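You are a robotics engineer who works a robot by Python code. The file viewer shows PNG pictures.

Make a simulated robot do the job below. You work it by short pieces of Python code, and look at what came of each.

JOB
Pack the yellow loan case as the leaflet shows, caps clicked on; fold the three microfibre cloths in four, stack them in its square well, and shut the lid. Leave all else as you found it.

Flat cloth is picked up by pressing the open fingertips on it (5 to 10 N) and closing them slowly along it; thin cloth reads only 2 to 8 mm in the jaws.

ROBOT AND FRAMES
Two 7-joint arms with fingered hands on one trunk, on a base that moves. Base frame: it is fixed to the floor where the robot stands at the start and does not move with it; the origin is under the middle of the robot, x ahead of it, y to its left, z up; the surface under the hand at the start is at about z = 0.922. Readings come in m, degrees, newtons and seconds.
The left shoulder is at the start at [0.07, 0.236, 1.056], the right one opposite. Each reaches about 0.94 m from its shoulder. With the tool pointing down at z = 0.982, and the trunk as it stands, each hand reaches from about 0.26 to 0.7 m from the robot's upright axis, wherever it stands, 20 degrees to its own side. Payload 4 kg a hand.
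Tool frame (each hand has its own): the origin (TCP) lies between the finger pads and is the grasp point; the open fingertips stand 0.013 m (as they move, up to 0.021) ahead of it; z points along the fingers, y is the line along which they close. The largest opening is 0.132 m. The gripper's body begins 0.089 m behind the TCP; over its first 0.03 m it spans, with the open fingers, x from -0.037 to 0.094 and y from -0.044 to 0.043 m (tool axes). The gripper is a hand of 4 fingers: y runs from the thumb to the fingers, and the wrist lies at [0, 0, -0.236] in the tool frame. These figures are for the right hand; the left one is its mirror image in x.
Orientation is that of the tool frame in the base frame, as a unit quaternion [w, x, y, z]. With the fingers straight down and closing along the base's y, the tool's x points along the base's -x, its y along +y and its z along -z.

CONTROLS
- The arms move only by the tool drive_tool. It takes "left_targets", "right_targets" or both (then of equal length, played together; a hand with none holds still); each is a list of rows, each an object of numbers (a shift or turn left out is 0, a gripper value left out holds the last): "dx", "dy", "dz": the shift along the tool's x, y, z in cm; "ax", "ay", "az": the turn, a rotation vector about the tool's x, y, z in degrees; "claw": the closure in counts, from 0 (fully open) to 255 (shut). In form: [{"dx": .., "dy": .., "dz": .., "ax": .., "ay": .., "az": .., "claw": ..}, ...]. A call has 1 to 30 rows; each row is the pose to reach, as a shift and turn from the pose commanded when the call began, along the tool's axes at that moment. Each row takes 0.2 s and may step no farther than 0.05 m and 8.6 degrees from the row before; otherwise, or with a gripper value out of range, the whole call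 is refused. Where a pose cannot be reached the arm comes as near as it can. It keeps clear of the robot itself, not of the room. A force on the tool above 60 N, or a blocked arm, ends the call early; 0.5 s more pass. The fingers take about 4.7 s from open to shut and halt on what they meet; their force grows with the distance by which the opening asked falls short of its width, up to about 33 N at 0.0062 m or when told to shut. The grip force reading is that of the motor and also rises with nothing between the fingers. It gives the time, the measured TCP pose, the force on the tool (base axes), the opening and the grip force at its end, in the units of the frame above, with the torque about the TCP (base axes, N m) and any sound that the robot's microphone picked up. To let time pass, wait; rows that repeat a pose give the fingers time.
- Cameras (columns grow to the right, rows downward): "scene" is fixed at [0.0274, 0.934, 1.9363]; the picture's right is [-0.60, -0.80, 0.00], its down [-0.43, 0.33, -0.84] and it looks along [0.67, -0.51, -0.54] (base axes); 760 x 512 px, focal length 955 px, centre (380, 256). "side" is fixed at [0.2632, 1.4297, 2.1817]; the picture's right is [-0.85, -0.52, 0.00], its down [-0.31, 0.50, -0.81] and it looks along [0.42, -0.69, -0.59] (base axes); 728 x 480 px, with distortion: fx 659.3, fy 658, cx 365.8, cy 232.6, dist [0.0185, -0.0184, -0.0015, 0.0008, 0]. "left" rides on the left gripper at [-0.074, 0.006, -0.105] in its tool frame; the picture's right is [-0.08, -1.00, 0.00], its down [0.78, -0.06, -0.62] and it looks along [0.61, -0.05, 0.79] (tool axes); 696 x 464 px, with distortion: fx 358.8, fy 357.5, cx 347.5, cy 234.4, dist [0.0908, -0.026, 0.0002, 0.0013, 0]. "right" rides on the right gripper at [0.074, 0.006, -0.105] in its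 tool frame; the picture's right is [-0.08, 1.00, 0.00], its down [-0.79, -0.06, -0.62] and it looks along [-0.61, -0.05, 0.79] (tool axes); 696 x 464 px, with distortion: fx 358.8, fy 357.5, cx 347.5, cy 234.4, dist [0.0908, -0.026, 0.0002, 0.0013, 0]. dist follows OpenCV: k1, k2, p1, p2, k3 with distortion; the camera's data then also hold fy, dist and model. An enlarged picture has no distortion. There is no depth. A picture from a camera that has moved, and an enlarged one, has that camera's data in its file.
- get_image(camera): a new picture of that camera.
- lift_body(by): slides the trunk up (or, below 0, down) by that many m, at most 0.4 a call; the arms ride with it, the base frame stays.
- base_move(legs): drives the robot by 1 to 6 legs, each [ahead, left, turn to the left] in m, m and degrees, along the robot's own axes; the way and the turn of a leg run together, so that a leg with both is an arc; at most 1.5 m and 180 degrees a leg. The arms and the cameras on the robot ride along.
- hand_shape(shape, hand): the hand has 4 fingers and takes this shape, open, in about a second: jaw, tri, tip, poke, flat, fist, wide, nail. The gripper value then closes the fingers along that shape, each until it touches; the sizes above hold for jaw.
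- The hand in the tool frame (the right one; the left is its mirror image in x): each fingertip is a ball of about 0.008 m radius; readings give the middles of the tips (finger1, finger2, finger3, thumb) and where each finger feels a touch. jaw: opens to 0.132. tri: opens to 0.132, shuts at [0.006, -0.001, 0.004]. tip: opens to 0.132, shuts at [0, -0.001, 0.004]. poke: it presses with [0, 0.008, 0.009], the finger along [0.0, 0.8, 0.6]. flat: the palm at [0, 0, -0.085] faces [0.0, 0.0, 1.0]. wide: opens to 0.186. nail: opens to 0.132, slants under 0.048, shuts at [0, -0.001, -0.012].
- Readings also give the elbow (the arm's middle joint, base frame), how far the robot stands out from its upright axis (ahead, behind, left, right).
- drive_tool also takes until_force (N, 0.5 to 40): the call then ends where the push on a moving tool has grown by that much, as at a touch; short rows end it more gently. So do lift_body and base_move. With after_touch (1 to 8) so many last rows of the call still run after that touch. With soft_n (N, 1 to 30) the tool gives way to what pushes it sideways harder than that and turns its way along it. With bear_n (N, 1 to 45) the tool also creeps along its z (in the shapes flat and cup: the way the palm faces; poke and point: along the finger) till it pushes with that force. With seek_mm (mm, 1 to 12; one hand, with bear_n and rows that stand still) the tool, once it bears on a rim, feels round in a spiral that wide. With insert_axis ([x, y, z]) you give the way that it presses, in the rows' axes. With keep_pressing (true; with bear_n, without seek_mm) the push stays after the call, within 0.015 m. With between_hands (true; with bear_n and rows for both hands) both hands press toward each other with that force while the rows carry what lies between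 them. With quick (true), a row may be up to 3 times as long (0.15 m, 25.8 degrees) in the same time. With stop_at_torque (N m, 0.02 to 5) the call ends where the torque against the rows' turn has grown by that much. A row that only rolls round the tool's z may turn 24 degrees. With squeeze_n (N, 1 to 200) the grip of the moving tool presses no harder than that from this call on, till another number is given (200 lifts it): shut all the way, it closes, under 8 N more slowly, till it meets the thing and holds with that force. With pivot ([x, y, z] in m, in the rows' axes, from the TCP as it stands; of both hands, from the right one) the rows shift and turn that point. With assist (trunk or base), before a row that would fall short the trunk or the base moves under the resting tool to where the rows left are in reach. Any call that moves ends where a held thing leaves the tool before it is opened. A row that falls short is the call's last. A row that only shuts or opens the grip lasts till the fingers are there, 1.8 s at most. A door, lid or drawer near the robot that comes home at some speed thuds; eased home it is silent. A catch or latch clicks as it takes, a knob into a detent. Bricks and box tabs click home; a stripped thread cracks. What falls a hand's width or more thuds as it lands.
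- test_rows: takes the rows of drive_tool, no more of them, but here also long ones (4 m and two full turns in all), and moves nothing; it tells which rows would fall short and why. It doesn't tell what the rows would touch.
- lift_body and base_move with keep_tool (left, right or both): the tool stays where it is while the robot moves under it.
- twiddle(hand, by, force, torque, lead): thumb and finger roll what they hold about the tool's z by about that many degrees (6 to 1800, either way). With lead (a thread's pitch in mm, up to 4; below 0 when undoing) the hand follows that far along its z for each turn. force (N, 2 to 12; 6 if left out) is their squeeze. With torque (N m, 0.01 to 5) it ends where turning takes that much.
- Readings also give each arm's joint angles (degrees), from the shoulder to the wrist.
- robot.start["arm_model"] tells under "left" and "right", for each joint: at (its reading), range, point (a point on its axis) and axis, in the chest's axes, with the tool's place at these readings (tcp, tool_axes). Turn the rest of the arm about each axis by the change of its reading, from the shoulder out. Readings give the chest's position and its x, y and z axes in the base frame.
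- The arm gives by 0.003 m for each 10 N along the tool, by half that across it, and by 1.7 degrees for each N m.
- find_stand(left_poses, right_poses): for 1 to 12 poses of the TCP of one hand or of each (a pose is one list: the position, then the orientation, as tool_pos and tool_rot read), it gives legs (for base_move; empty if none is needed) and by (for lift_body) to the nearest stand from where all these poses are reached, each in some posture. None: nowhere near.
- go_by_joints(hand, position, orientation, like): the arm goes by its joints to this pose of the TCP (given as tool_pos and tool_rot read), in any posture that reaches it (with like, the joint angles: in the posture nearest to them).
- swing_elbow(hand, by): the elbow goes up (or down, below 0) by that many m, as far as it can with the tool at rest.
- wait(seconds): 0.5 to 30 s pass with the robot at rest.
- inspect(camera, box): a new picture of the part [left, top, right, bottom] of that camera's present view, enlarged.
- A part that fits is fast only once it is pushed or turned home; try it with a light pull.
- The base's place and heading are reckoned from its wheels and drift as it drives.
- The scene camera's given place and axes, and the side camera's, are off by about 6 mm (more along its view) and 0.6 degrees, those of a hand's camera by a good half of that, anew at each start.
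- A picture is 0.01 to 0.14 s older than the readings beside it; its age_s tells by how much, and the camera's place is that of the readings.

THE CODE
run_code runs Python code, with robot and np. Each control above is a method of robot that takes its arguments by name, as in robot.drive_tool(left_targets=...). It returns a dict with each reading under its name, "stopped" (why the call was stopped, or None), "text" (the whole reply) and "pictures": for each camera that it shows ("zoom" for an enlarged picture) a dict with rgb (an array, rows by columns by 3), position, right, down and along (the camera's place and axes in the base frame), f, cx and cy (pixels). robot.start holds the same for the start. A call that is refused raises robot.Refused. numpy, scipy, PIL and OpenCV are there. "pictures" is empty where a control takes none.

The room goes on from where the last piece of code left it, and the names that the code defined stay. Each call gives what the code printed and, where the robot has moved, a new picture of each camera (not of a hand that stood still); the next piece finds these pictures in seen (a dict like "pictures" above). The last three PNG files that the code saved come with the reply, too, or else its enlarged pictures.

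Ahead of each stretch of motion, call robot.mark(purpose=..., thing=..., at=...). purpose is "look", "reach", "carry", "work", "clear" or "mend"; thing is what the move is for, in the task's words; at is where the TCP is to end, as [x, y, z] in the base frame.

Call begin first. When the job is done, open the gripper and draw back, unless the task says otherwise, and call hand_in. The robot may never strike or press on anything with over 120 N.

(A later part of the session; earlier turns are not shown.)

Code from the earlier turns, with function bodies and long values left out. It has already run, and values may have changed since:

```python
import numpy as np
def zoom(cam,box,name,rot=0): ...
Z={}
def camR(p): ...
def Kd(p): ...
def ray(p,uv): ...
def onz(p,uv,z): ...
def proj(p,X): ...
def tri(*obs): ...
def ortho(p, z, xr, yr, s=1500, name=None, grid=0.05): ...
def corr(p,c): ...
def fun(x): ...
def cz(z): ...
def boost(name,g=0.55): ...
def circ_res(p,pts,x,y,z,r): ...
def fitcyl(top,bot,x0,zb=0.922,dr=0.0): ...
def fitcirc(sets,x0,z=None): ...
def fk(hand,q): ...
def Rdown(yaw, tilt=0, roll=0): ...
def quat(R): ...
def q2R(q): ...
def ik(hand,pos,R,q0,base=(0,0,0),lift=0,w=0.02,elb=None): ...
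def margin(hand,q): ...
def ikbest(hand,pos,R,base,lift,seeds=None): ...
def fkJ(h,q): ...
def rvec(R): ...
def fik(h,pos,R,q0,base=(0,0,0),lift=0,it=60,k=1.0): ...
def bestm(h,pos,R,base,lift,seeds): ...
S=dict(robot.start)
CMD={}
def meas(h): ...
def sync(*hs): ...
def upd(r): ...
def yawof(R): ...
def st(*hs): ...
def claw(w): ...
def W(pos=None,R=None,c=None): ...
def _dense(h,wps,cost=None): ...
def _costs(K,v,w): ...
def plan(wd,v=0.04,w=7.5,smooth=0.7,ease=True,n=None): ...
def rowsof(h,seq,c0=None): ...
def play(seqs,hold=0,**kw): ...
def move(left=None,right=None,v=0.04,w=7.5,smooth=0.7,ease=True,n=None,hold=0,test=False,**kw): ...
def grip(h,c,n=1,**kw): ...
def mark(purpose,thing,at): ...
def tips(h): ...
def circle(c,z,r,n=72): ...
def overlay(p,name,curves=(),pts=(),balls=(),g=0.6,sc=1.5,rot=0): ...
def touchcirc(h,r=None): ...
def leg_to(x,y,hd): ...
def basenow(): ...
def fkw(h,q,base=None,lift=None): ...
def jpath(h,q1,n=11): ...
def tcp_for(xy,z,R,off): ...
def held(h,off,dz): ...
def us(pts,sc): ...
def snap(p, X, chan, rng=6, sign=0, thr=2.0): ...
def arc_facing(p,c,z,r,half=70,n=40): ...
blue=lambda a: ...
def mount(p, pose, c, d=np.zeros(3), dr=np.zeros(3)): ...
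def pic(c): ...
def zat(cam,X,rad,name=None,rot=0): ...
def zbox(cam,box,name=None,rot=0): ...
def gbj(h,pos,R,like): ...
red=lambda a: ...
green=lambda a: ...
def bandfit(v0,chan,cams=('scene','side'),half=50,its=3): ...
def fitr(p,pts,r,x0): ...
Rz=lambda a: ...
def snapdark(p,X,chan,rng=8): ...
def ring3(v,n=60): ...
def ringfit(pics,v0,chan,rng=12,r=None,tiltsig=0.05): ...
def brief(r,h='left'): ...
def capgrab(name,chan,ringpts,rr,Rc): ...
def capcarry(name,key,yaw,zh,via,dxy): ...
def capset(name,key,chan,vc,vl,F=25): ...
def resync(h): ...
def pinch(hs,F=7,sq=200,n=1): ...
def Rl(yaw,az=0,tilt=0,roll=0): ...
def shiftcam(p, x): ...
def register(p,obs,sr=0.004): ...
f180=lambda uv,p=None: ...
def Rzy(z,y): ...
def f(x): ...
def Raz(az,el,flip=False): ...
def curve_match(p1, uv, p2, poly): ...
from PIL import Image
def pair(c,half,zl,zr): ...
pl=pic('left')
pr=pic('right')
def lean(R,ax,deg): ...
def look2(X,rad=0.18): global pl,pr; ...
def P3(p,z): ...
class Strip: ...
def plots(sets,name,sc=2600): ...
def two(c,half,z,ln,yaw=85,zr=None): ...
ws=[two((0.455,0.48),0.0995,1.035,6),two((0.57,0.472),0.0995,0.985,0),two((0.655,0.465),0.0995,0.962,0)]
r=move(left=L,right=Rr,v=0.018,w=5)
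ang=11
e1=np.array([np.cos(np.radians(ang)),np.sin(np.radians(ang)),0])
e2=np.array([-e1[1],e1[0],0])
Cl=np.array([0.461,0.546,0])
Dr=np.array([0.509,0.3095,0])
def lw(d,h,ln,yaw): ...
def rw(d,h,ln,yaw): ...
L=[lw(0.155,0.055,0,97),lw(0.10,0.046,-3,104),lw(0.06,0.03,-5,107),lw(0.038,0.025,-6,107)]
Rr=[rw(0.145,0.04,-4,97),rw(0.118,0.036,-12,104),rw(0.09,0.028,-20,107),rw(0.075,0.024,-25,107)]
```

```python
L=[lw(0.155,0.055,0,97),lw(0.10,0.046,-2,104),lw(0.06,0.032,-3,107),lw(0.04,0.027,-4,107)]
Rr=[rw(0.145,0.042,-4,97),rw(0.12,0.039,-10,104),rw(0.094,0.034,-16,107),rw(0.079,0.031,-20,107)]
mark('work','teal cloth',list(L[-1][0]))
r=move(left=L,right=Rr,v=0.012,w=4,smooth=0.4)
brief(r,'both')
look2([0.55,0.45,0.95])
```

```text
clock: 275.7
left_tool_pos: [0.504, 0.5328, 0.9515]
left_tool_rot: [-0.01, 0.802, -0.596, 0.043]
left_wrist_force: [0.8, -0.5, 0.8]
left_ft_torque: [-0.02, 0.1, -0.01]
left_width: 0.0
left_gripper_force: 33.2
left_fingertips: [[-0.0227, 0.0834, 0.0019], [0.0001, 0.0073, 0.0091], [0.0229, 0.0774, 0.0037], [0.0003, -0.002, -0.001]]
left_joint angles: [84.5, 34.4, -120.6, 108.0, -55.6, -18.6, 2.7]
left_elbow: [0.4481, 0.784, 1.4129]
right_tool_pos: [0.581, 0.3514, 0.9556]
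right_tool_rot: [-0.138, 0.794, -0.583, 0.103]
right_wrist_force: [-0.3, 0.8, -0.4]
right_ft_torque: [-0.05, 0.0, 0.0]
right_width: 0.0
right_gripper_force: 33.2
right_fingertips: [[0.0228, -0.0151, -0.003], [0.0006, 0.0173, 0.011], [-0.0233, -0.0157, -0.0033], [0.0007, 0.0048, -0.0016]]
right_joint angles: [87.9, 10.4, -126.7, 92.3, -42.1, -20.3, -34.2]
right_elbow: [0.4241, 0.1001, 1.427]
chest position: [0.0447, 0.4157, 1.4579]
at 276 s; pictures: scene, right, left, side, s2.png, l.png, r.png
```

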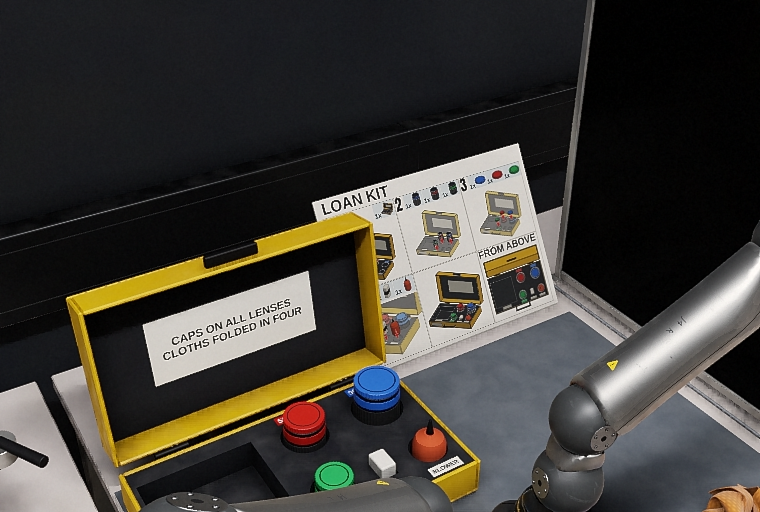

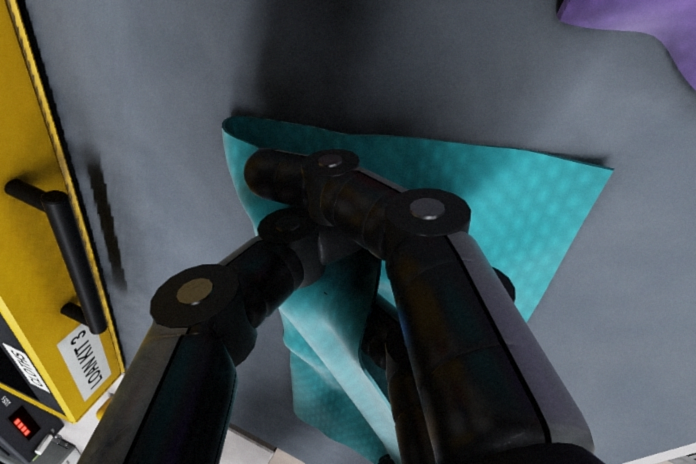

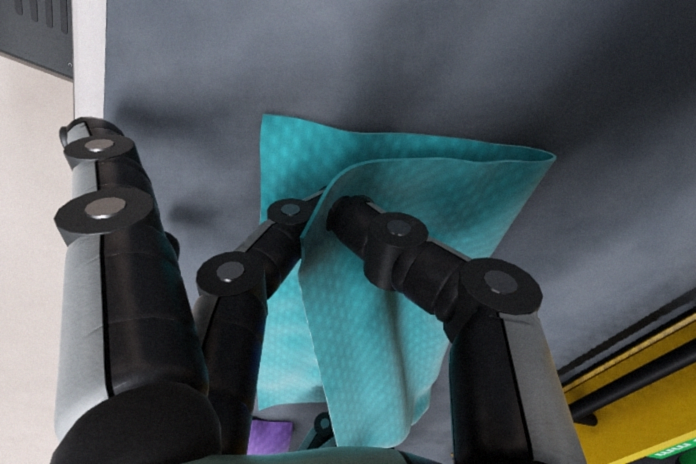

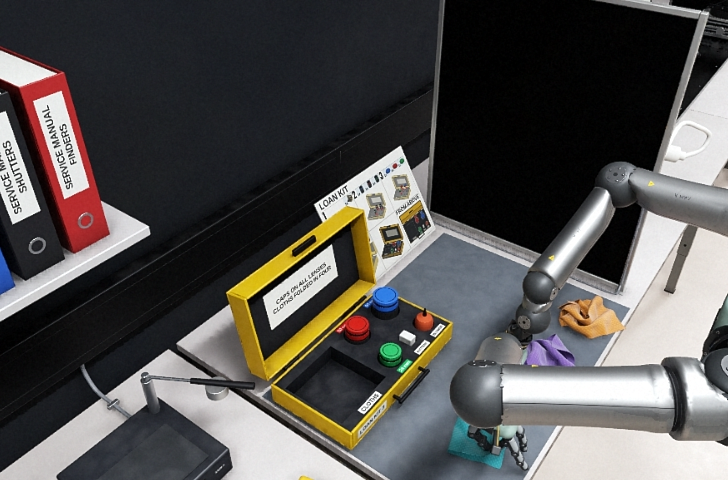

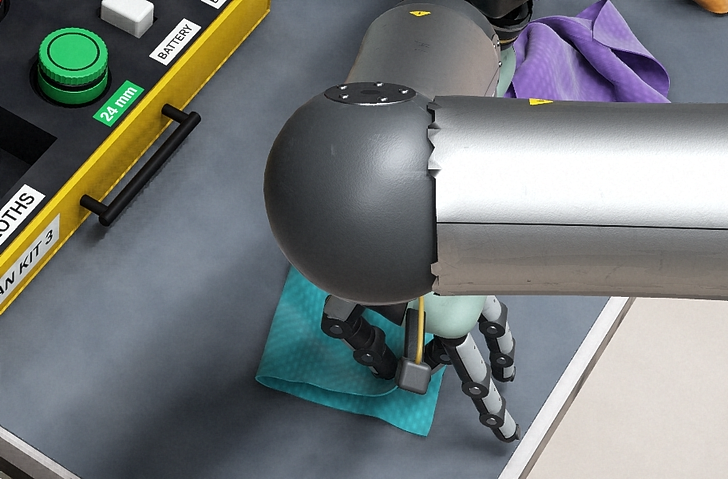

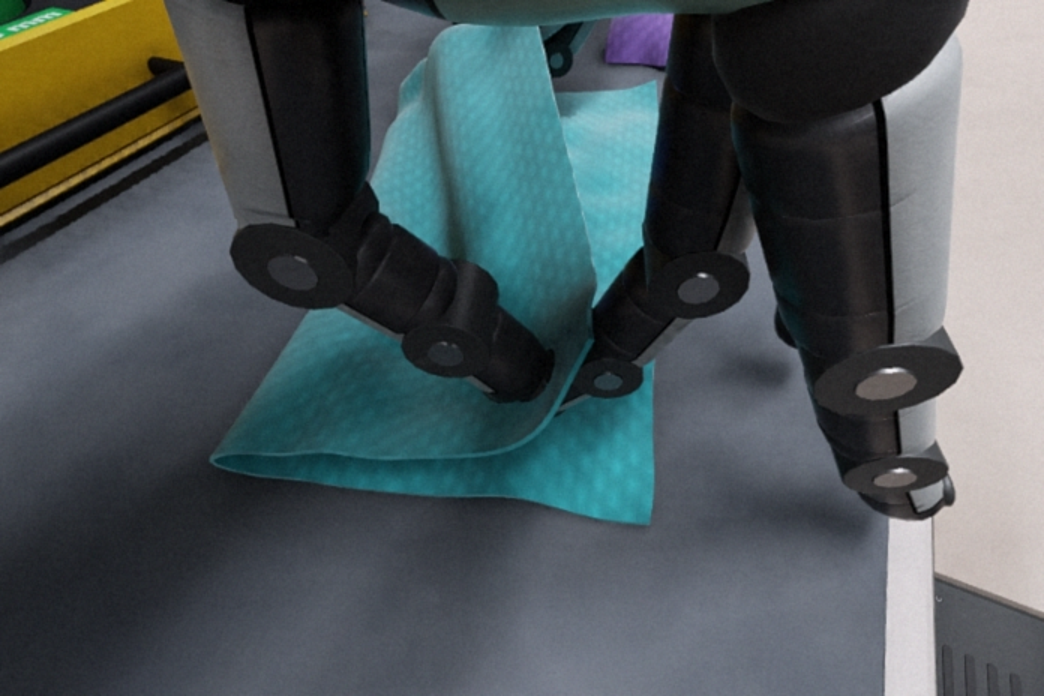

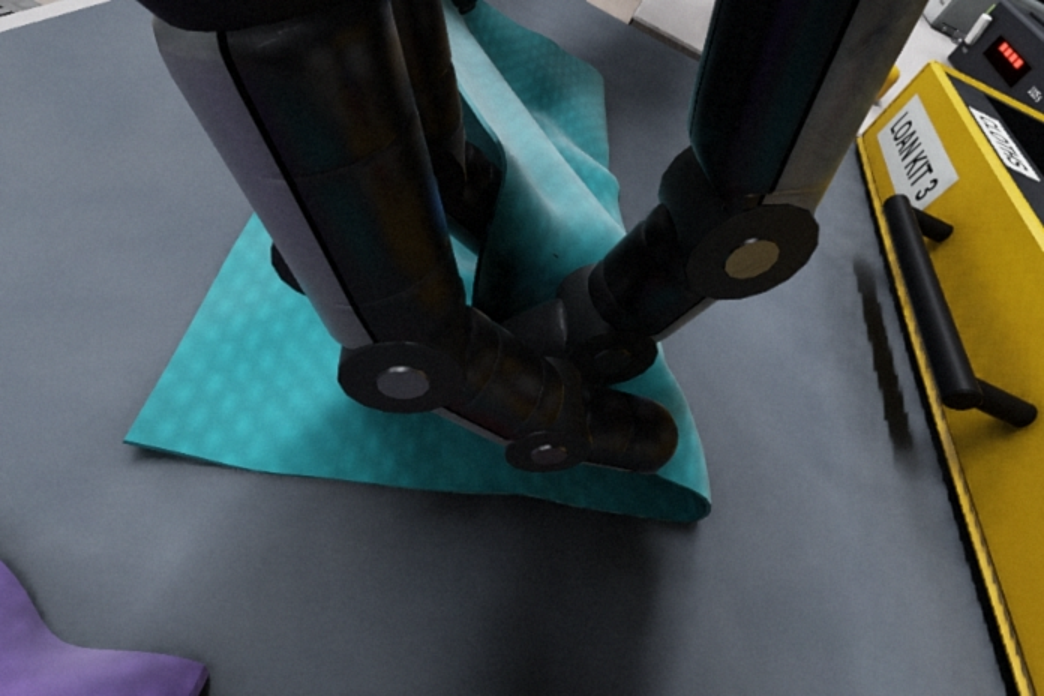

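```python
C7=onz(pl,(263,114),0.925); kl=onz(pl,(556,157),0.929); D7=onz(pr,(614,169),0.925); kr=onz(pr,(222,124),0.931)
print(C7,kl,np.linalg.norm(C7-kl),D7,kr,np.linalg.norm(D7-kr))
a=onz(Z['s2'],(427,436),0.925);b=onz(Z['s2'],(256,378),0.929);print(a,b,np.linalg.norm(a-b))
print(onz(pl,(257,410),0.925))
```

```text
[0.4647 0.551  0.925 ] [0.5758 0.5734 0.929 ] 0.11342388686318691 [0.5061 0.3129 0.925 ] [0.6414 0.3462 0.931 ] 0.1394026296352436
[0.4615 0.5411 0.925 ] [0.5783 0.5626 0.929 ] 0.1188173487562869
[0.5136 0.3131 0.925 ]
at 276 s; pictures: none, as the robot has not moved
```

```python
def rw(d,h,ln,yaw,lat=0.028): return W(P3(Dr+d*e1+lat*e2,0.925+h),lean(Rl(yaw,yaw,2),e2,ln))
L=[lw(0.04,0.026,-4,101)]
Rr=[rw(0.04,0.028,-8,101,0.022)]
for a,b in zip(L,Rr): print(a[0],b[0],np.linalg.norm(a[0]-b[0]))
mark('work','teal cloth',list(Rr[-1][0]))
r=move(left=L,right=Rr,v=0.008,w=4)
brief(r,'both')
look2([0.55,0.45,0.95])
```

```text
[0.5043 0.533  0.951 ] [0.5441 0.3387 0.953 ] 0.19833374695937056
clock: 277.3
left_tool_pos: [0.5031, 0.5331, 0.9508]
left_tool_rot: [-0.012, 0.77, -0.636, 0.043]
left_wrist_force: [0.3, -1.5, 0.9]
left_ft_torque: [-0.02, 0.01, 0.0]
left_width: 0.0
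left_gripper_force: 33.8
left_fingertips: [[-0.0227, 0.0834, 0.0019], [0.0001, 0.0073, 0.0091], [0.0229, 0.0774, 0.0037], [0.0003, -0.002, -0.001]]
left_joint angles: [84.9, 34.1, -121.3, 108.1, -55.0, -18.4, -3.0]
left_elbow: [0.4488, 0.7829, 1.4152]
right_tool_pos: [0.5444, 0.3382, 0.9525]
right_tool_rot: [-0.066, 0.77, -0.634, 0.031]
right_wrist_force: [-0.6, 1.8, -0.5]
right_ft_torque: [-0.09, -0.06, 0.01]
right_width: 0.0
right_gripper_force: 32.9
right_fingertips: [[0.0228, -0.0151, -0.003], [0.0006, 0.0173, 0.011], [-0.0231, -0.0147, -0.0026], [0.0007, 0.0048, -0.0016]]
right_joint angles: [87.4, 11.0, -123.6, 90.8, -50.2, -9.5, -27.9]
right_elbow: [0.423, 0.0979, 1.425]
chest position: [0.0445, 0.4156, 1.4579]
at 277 s; pictures: scene, right, left, side, s2.png, l.png, r.png
```

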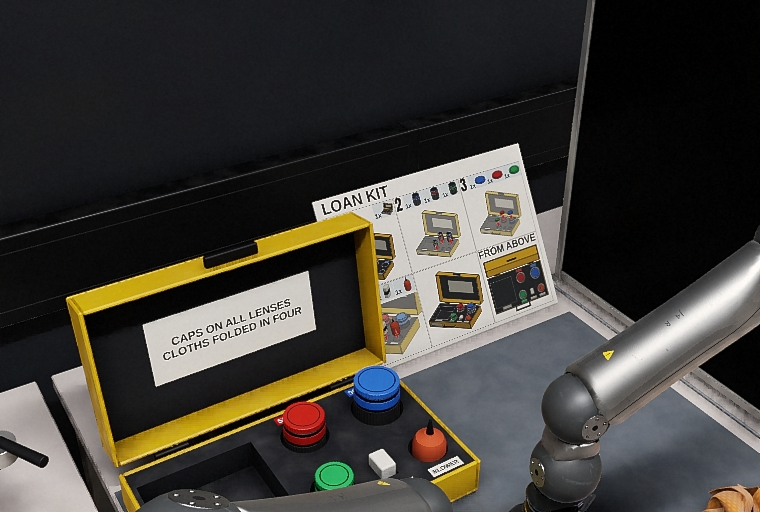

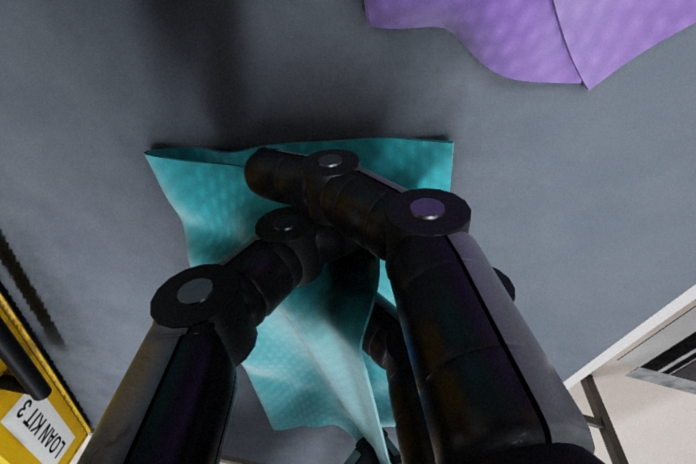

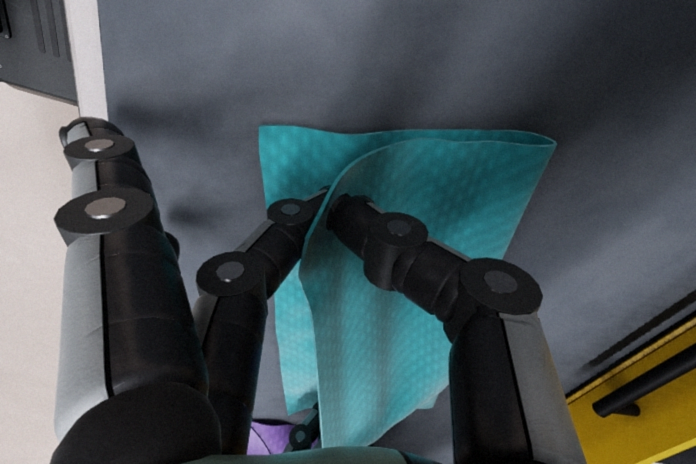

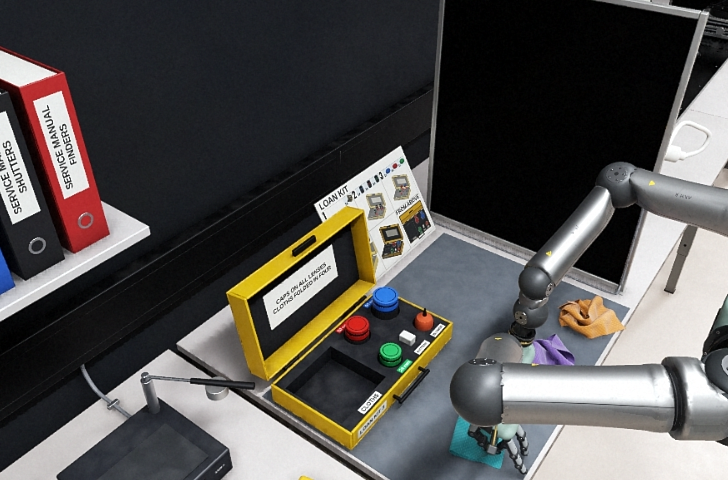

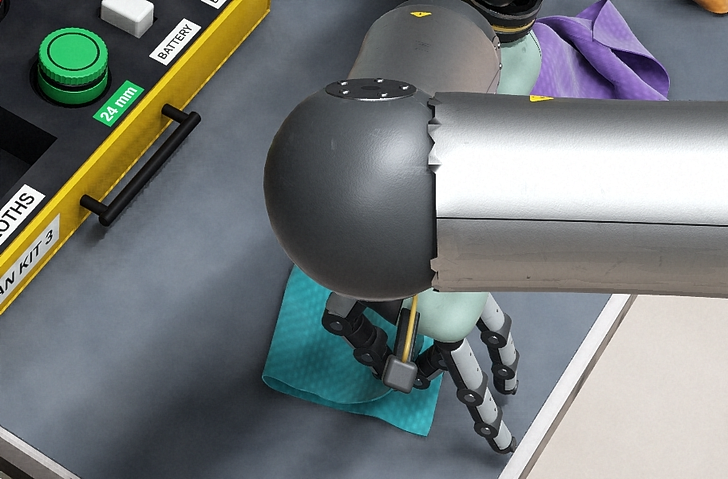

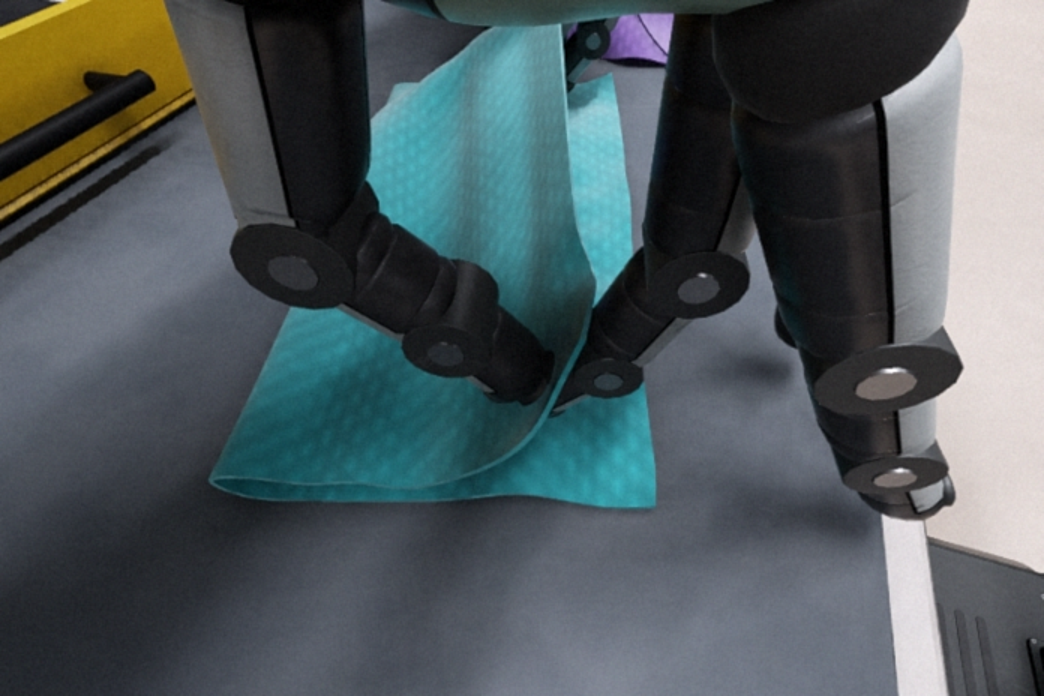

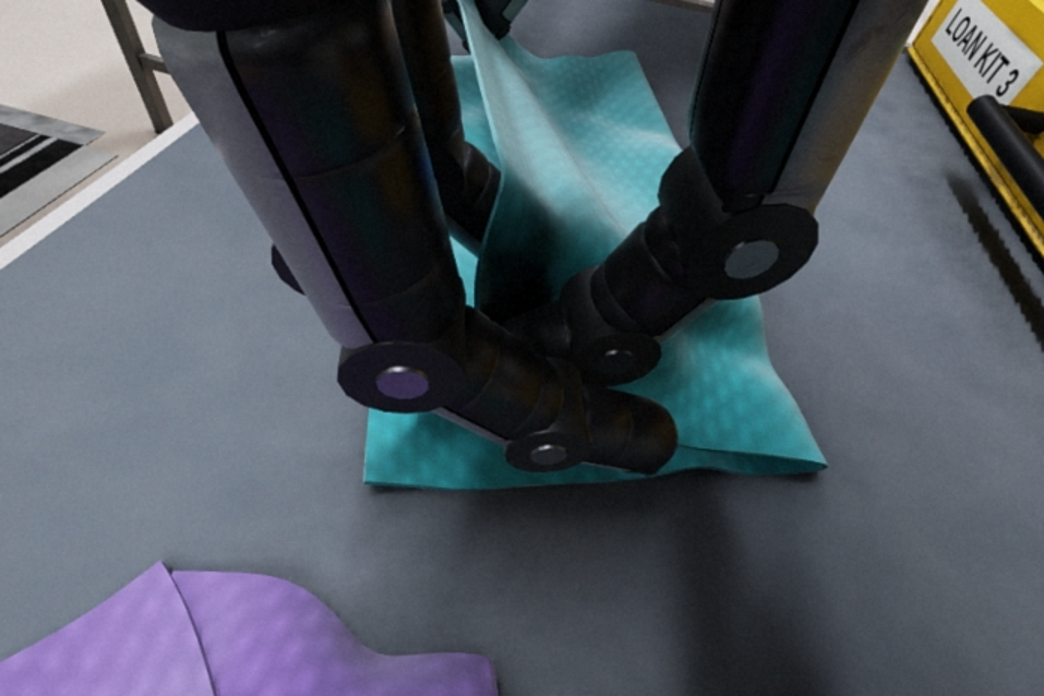

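```python
C7=onz(pl,(259,126),0.925); kl=onz(pl,(556,144),0.929); D7=onz(pr,(454,141),0.925); kr=onz(pr,(145,153),0.929)
print(C7,kl,np.linalg.norm(C7-kl),D7,kr,np.linalg.norm(D7-kr))
print(onz(pr,(184,223),0.932), (onz(pr,(184,223),0.932)-D7)@e1)
```

```text
[0.4653 0.5506 0.925 ] [0.5751 0.5711 0.929 ] 0.11177609234730569 [0.5073 0.3128 0.925 ] [0.6253 0.3389 0.929 ] 0.1209151010617536
[0.6144 0.3709 0.932 ] 0.1161700626227057
at 277 s; pictures: none, as the robot has not moved
```

```python
mark('clear','teal cloth',list(CMD['left'][0]))
r=move(left=[W(c=claw(0.05))],right=[W(c=claw(0.06))],n=1)
brief(r,'both')
look2([0.55,0.45,0.95])
```

```text
clock: 278.9
left_tool_pos: [0.5033, 0.5335, 0.9507]
left_tool_rot: [-0.012, 0.771, -0.635, 0.043]
left_wrist_force: [0.2, 0.1, 0.6]
left_mean force: [0.34, -0.18, 0.74]
left_ft_torque: [-0.01, 0.05, 0.01]
left_width: 0.051
left_gripper_force: 0.0
left_fingertips: [[-0.0231, 0.1017, -0.0121], [0.0004, 0.0328, 0.005], [0.023, 0.0993, -0.0099], [-0.0001, -0.0353, 0.004]]
left_joint angles: [84.9, 34.2, -121.3, 108.1, -55.0, -18.5, -3.0]
left_elbow: [0.4488, 0.7829, 1.4152]
right_tool_pos: [0.5446, 0.338, 0.9526]
right_tool_rot: [-0.067, 0.77, -0.634, 0.03]
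right_wrist_force: [0.1, 0.3, -0.1]
right_mean force: [-0.08, 0.65, -0.2]
right_ft_torque: [-0.04, 0.01, 0.01]
right_width: 0.0597
right_gripper_force: 0.1
right_fingertips: [[0.0233, 0.038, 0.0056], [0.0, 0.0386, 0.0043], [-0.0225, 0.0383, 0.0047], [0.0001, -0.0391, 0.003]]
right_joint angles: [87.4, 11.1, -123.6, 90.8, -50.1, -9.4, -28.0]
right_elbow: [0.423, 0.0979, 1.425]
chest position: [0.0445, 0.4156, 1.4579]
at 279 s; pictures: scene, right, left, side, s2.png, l.png, r.png
```

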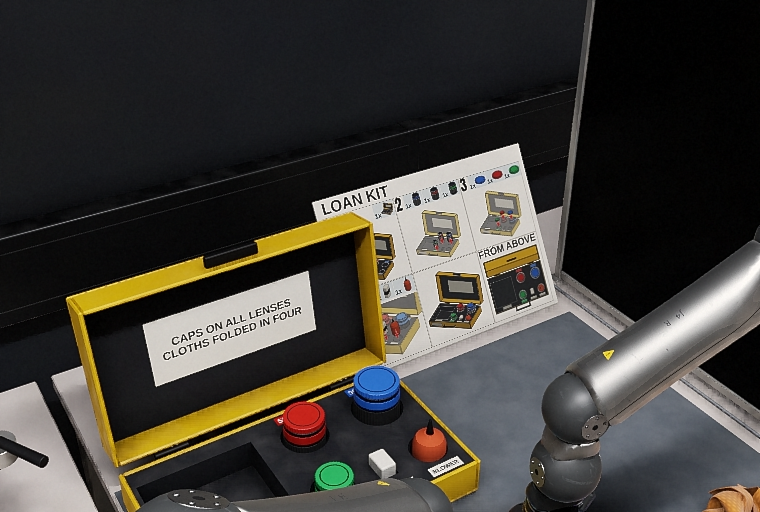

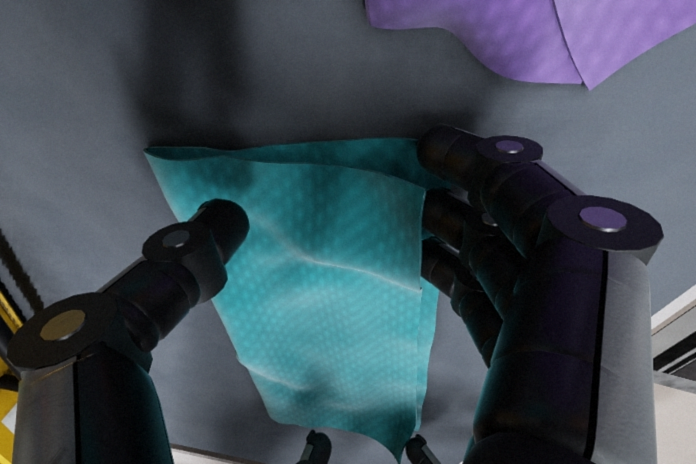

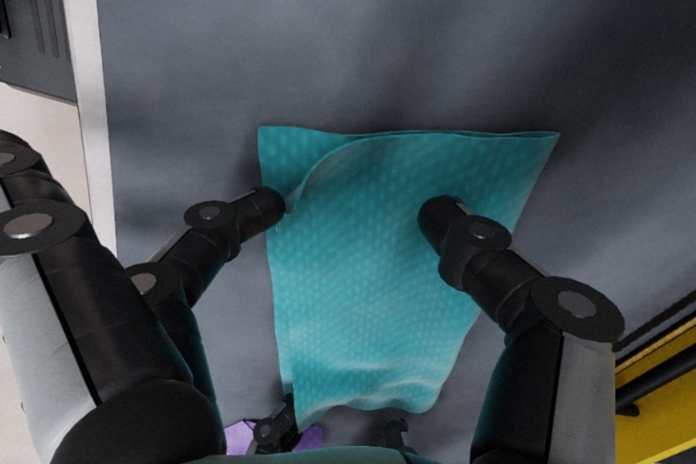

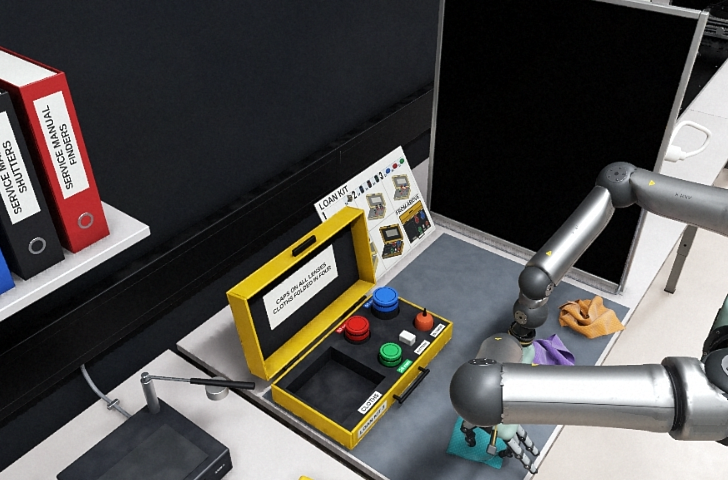

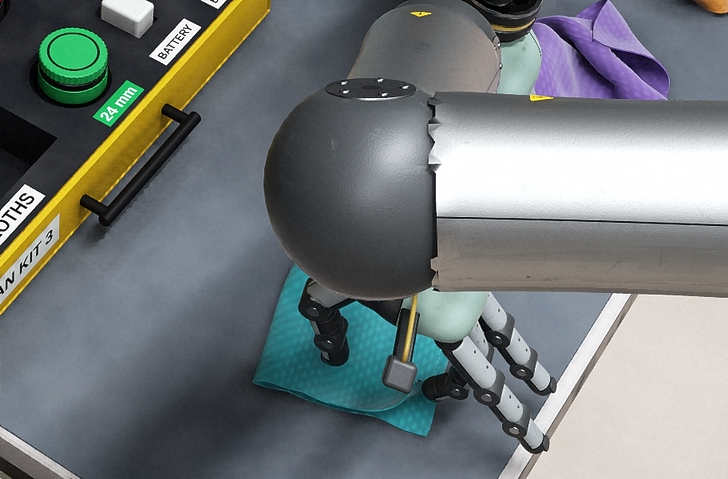

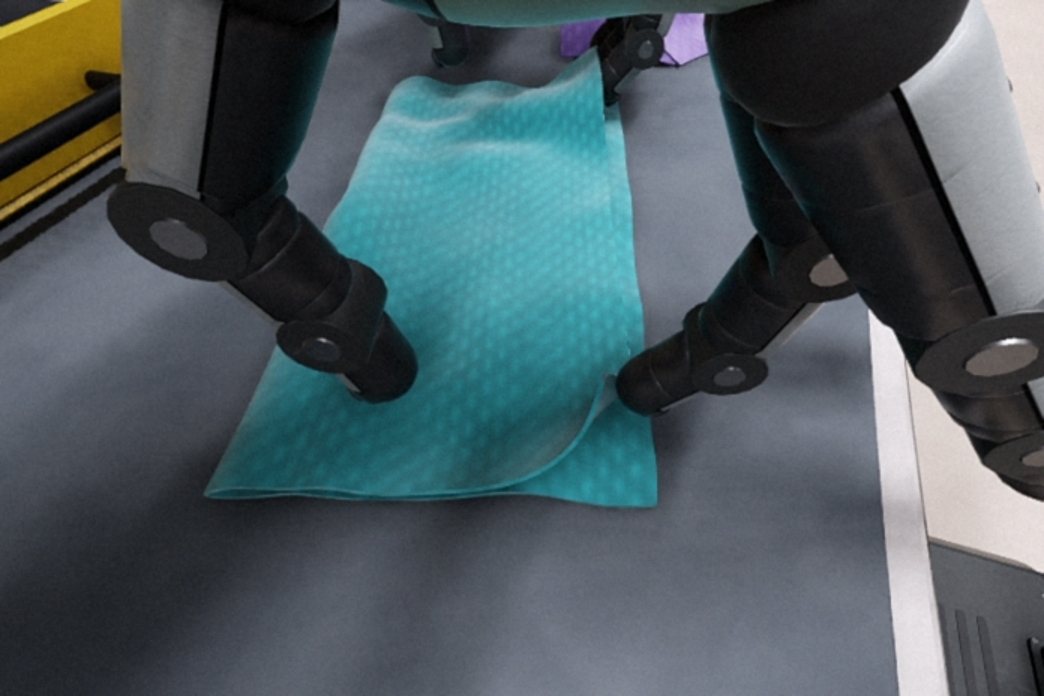

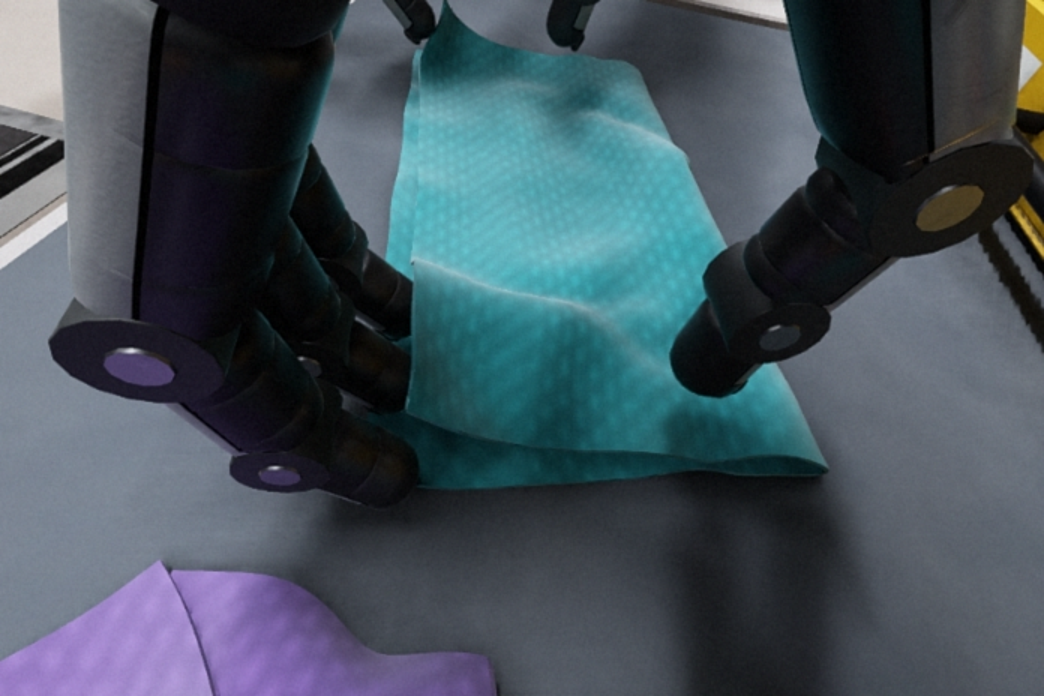

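```python
print([ (j['range']) for j in robot.start['arm_model']['left']['joints']] if 'joints' in robot.start['arm_model']['left'] else robot.start['arm_model']['left'].keys())
b_,l_=basenow()
sd=[np.array([85,35,-120,100,-55,0,80]),np.array([85,35,-120,60,-55,0,130])]
print(bestm('left',np.array([0.545,0.44,0.935]),Rdown(191),b_,l_,sd)[:2])
for lf in (l_,l_-0.08,l_-0.16):
  for ln in (25,35,45):
    o=[]
    for P in ([0.935,0.557,1.07],[0.825,0.567,0.985]):
        m=bestm('left',np.array(P),Rl(265,-5,ln),b_,lf,sd); o.append((round(m[0]),np.round(m[1]) if m[1] is not None else None))
    print(round(lf,2),ln,o)
```

```text
dict_keys(['at', 'range', 'point', 'axis', 'slides', 'tcp', 'tool_axes'])
(np.float64(26.01843717734792), array([  83.3972,   14.3545, -120.9816,   85.5306,  -57.0116,   -3.8287,   88.6811]))
0.4 25 [(-52, array([  79.,   -0., -181.,    6.,    0.,   48.,  181.])), (38, array([  77.,   22., -105.,   50.,  -46.,   -9.,  120.]))]
0.4 35 [(15, array([  82.,    4., -131.,   17.,  -33.,   17.,  130.])), (43, array([  74.,   29., -104.,   63.,  -35.,  -22.,  119.]))]
0.4 45 [(39, array([  78.,   19., -102.,   41.,  -30.,  -14.,  111.])), (43, array([  70.,   34., -104.,   71.,  -20.,  -31.,  114.]))]
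0.32 25 [(-31, array([  87.,   -0., -178.,   10.,   -3.,   52.,  178.])), (34, array([  89.,   25., -112.,   61.,  -50.,   -6.,  129.]))]
0.32 35 [(28, array([  91.,   11., -115.,   30.,  -45.,    6.,  120.])), (40, array([  83.,   33., -104.,   72.,  -44.,  -22.,  125.]))]
0.32 45 [(45, array([  86.,   23., -102.,   51.,  -38.,  -16.,  115.])), (44, array([  79.,   38., -103.,   80.,  -31.,  -33.,  120.]))]
0.24 25 [(-21, array([  96.,   -1., -168.,   13.,  -21.,   55.,  160.])), (27, array([  98.,   27., -112.,   66.,  -57.,   -2.,  132.]))]
0.24 35 [(31, array([  98.,   12., -115.,   33.,  -52.,    8.,  120.])), (35, array([  96.,   34., -110.,   78.,  -49.,  -16.,  133.]))]
0.24 45 [(38, array([  94.,   25., -102.,   54.,  -46.,  -14.,  118.])), (42, array([  88.,   40., -102.,   86.,  -42.,  -31.,  127.]))]
at 279 s; pictures: none, as the robot has not moved
```

```python
pL,RL=CMD['left']; pR,RR=CMD['right']
cen=np.array([0.544,0.443,0])
L=[W(pL-0.014*e1+[0,0,0.003],RL),W(pL-0.016*e1+[0,0,0.04],RL),W([0.515,0.50,1.02],Rdown(135)),W(P3(cen,0.985),Rdown(191.5,0,-3.6),claw(0.034))]
Rr=[W(pR-0.014*e1+[0,0,0.003],RR),W(pR-0.016*e1+[0,0,0.04],RR),W([0.53,0.24,1.07],Rdown(96)),W([0.52,0.11,1.10],Rdown(90))]
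print(np.round(Rdown(191.5,0,-3.6),3))
mark('reach','teal cloth',list(P3(cen,0.985)))
r=move(left=L,right=Rr,v=0.03,w=7.5,hold=1)
brief(r,'both')
look2([0.54,0.44,0.93])
```

```text
[[ 0.98   0.199  0.013]
 [ 0.199 -0.978 -0.062]
 [ 0.     0.063 -0.998]]
clock: 283.5
left_tool_pos: [0.5434, 0.4437, 0.984]
left_tool_rot: [0.029, 0.995, 0.099, 0.002]
left_wrist_force: [0.5, -0.5, 0.3]
left_ft_torque: [0.09, 0.09, 0.01]
left_width: 0.0331
left_gripper_force: 0.1
left_fingertips: [[-0.0231, 0.1017, -0.0121], [-0.0001, 0.0252, 0.005], [0.0231, 0.1022, -0.012], [0.0002, -0.027, 0.0038]]
left_joint angles: [79.4, 23.7, -104.4, 93.2, -68.4, -10.6, 85.8]
left_elbow: [0.466, 0.7202, 1.391]
right_tool_pos: [0.5202, 0.11, 1.099]
right_tool_rot: [-0.003, 0.708, -0.706, -0.001]
right_wrist_force: [-0.3, 0.6, -0.1]
right_ft_torque: [-0.1, -0.05, 0.01]
right_width: 0.0597
right_gripper_force: 0.0
right_fingertips: [[0.0233, 0.038, 0.0056], [0.0, 0.0386, 0.0043], [-0.0225, 0.0383, 0.0047], [0.0001, -0.0391, 0.003]]
right_joint angles: [108.8, 42.5, -125.3, 106.6, -64.5, 6.9, -34.6]
right_elbow: [0.3251, -0.0682, 1.5299]
chest position: [0.0446, 0.4138, 1.4587]
at 283 s; pictures: scene, right, left, side, s2.png, l.png, r.png
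```

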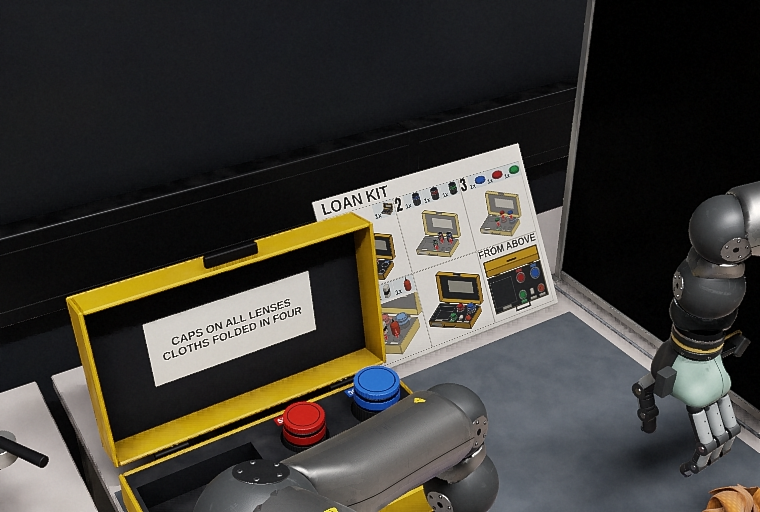

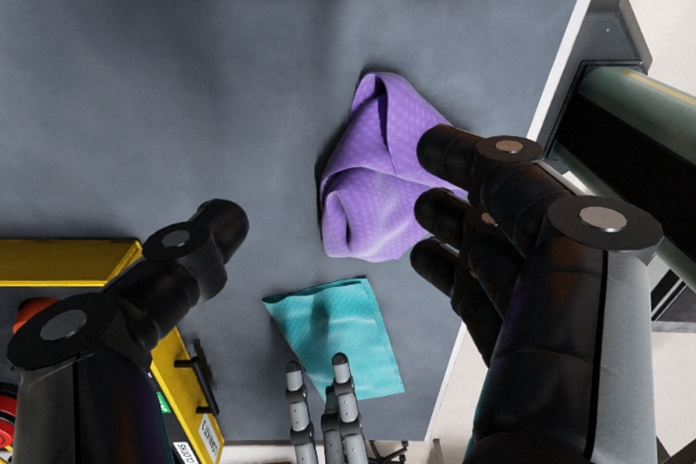

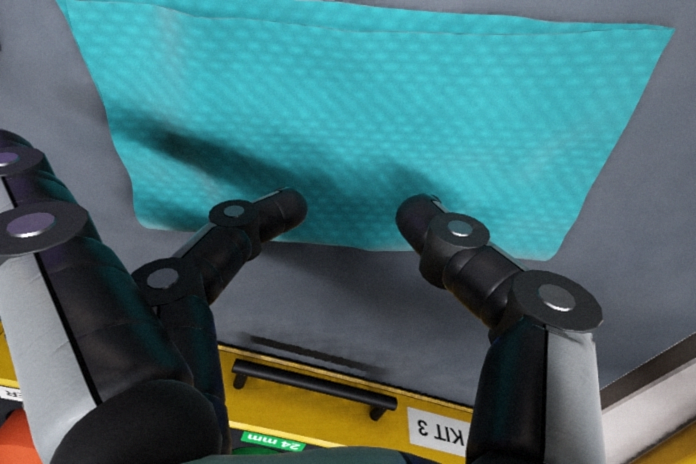

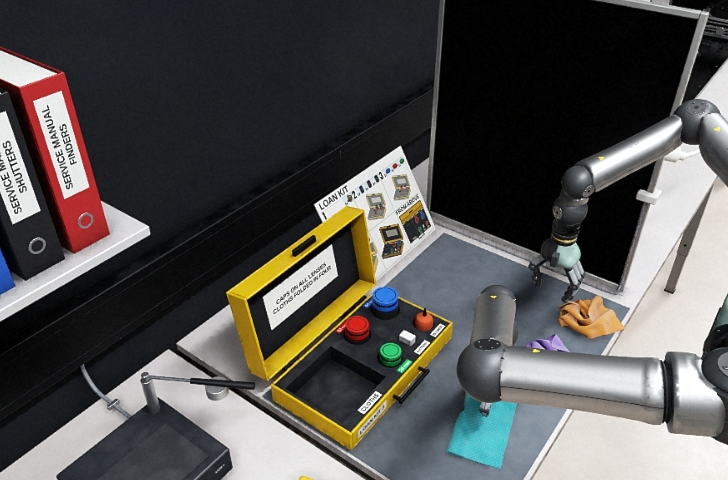

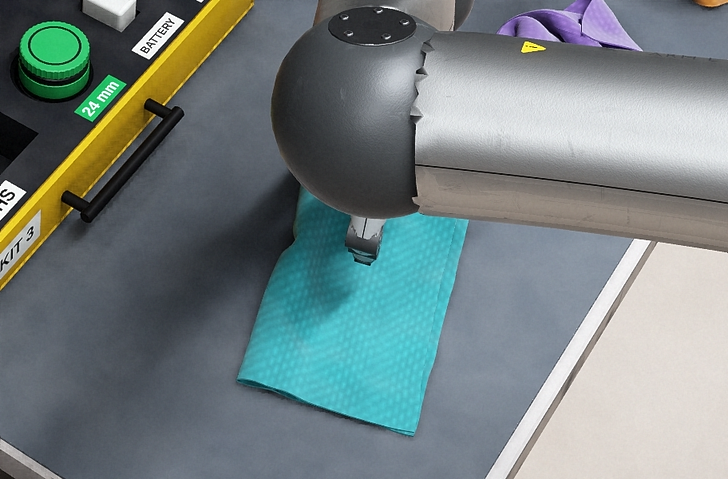

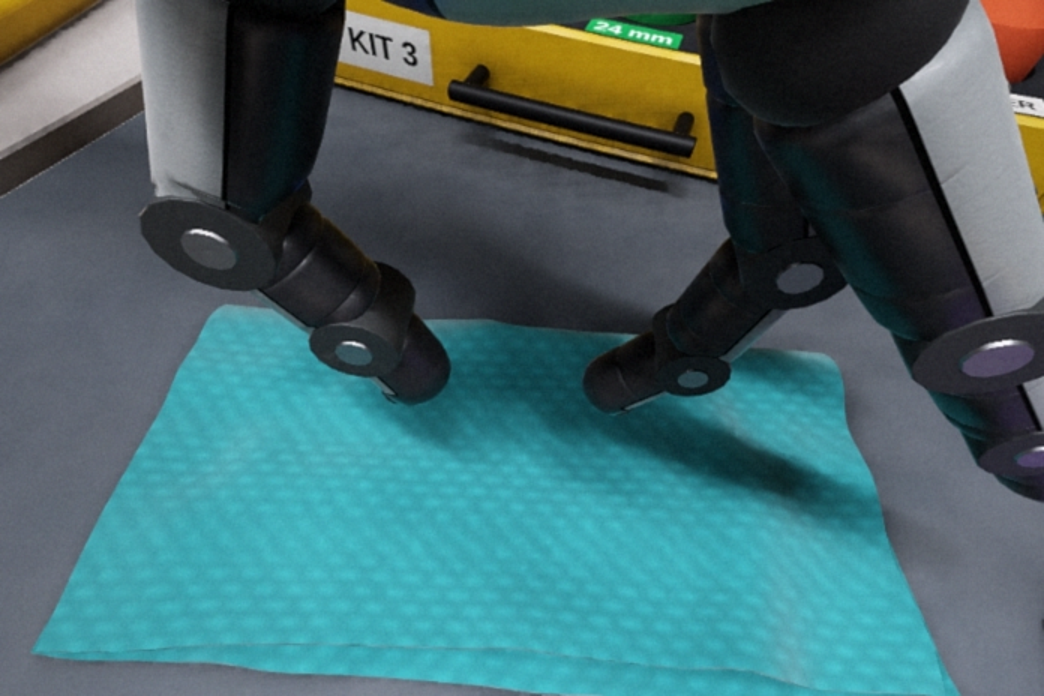

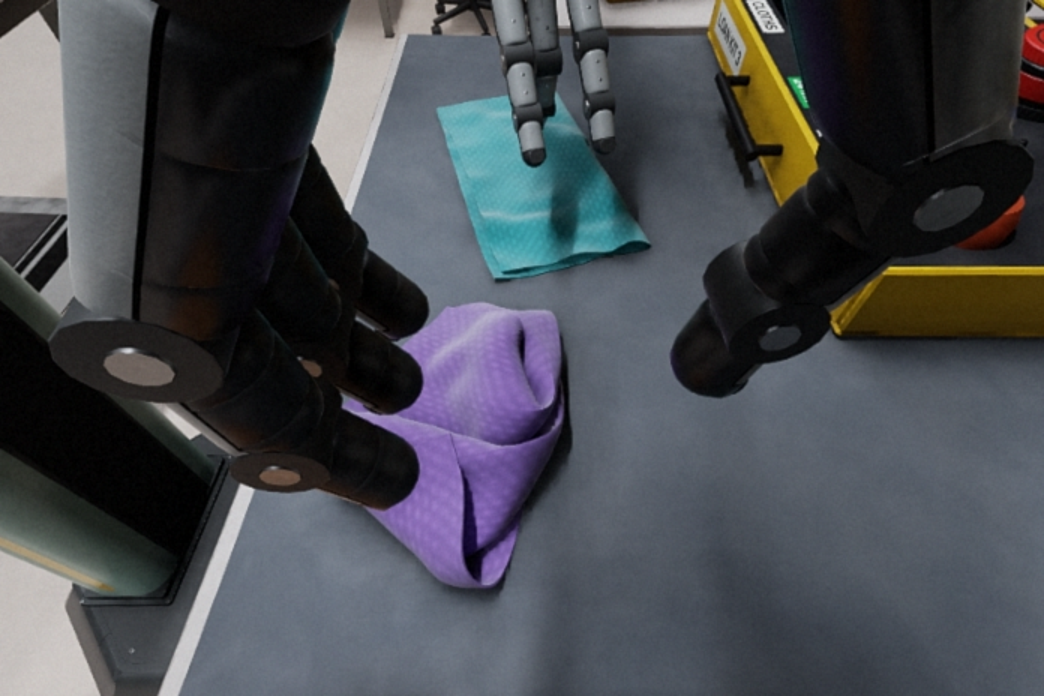

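```python
cs=[onz(pl,uv,0.928) for uv in [(675,28),(556,256),(137,222),(66,0)]]
for c in cs: print(c)
o1=ortho(pl,0.928,(0.44,0.66),(0.29,0.60),s=3000,name='o1.png')
print(tips('left'))
```

```text
[0.4605 0.5391 0.928 ]
[0.5671 0.5672 0.928 ]
[0.6191 0.3355 0.928 ]
[0.5146 0.319  0.928 ]
[[0.5406 0.3403 1.002 ]
 [0.5483 0.4187 0.9805]
 [0.586  0.3489 1.0019]
 [0.5383 0.4699 0.9786]]
at 283 s; pictures: o1.png
```

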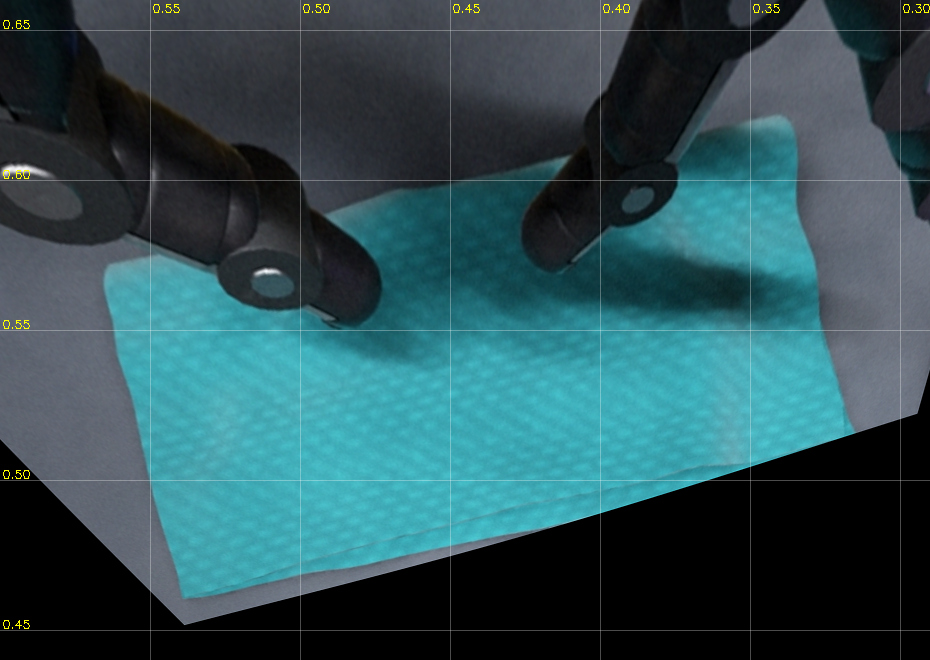

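```python
Rp=Rdown(192,0,-2.5)
cen=np.array([0.540,0.439,0])
mark('reach','teal cloth',list(P3(cen,0.938)))
r=move(left=[W(P3(cen,0.95),Rp)],v=0.02)
r=move(left=[W(P3(cen,0.928),Rp)],v=0.004,until_force=3)
brief(r,'left'); print(r['stopped'],S.get('left_touch'))
resync('left')
mark('work','teal cloth',list(P3(cen,0.936)))
r=pinch('left',F=7,n=2)
brief(r,'left'); print(r['stopped'])
pl=pic('left');Image.fromarray(np.ascontiguousarray(pl['rgb'][::-1,::-1])).resize((1044,696)).save('l.png')
Z['r1']=zat('right',np.array([0.54,0.44,0.94]),0.12,'r.png',180)
```

```text
STOPPED: stopped in row 6 (left hand): the force on the tool changed by as much as was asked; the commanded pose now lies on the row's line, as far along as the tool got
clock: 286.2
left_tool_pos: [0.5395, 0.4393, 0.935]
left_tool_rot: [0.021, 0.994, 0.104, 0.001]
left_wrist_force: [-0.5, 0.0, 1.5]
left_ft_torque: [0.05, 0.01, 0.03]
left_width: 0.0337
left_gripper_force: 0.1
left_fingertips: [[-0.0231, 0.1017, -0.0121], [-0.0001, 0.0252, 0.005], [0.0231, 0.1022, -0.012], [0.0002, -0.027, 0.0038]]
left_joint angles: [74.6, 20.6, -106.3, 86.9, -65.0, -13.0, 82.9]
left_elbow: [0.4618, 0.7031, 1.361]
chest position: [0.0446, 0.4136, 1.4587]
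stopped in row 6 (left hand): the force on the tool changed by as much as was asked; the commanded pose now lies on the row's line, as far along as the tool got
stopped in row 6 (left hand): the force on the tool changed by as much as was asked; the commanded pose now lies on the row's line, as far along as the tool got [[-0.0218, 0.0381, 0.014], None, [0.0218, 0.0424, 0.0122], None]
clock: 290.1
left_tool_pos: [0.5397, 0.4405, 0.9324]
left_tool_rot: [0.018, 0.994, 0.104, 0.002]
left_wrist_force: [-0.7, 2.3, 7.9]
left_mean force: [-0.67, 1.44, 6.24]
left_ft_torque: [0.15, 0.06, 0.02]
left_width: 0.0109
left_gripper_force: 32.5
left_fingertips: [[-0.0231, 0.0791, 0.0032], [-0.0005, -0.0048, 0.0009], [0.0229, 0.08, 0.0028], [0.0001, -0.02, 0.0026]]
left_joint angles: [74.4, 20.4, -106.4, 86.2, -64.9, -13.1, 82.6]
left_elbow: [0.462, 0.7011, 1.3599]
chest position: [0.0436, 0.4141, 1.4588]
None
at 290 s; pictures: scene, left, side, l.png, r.png
```

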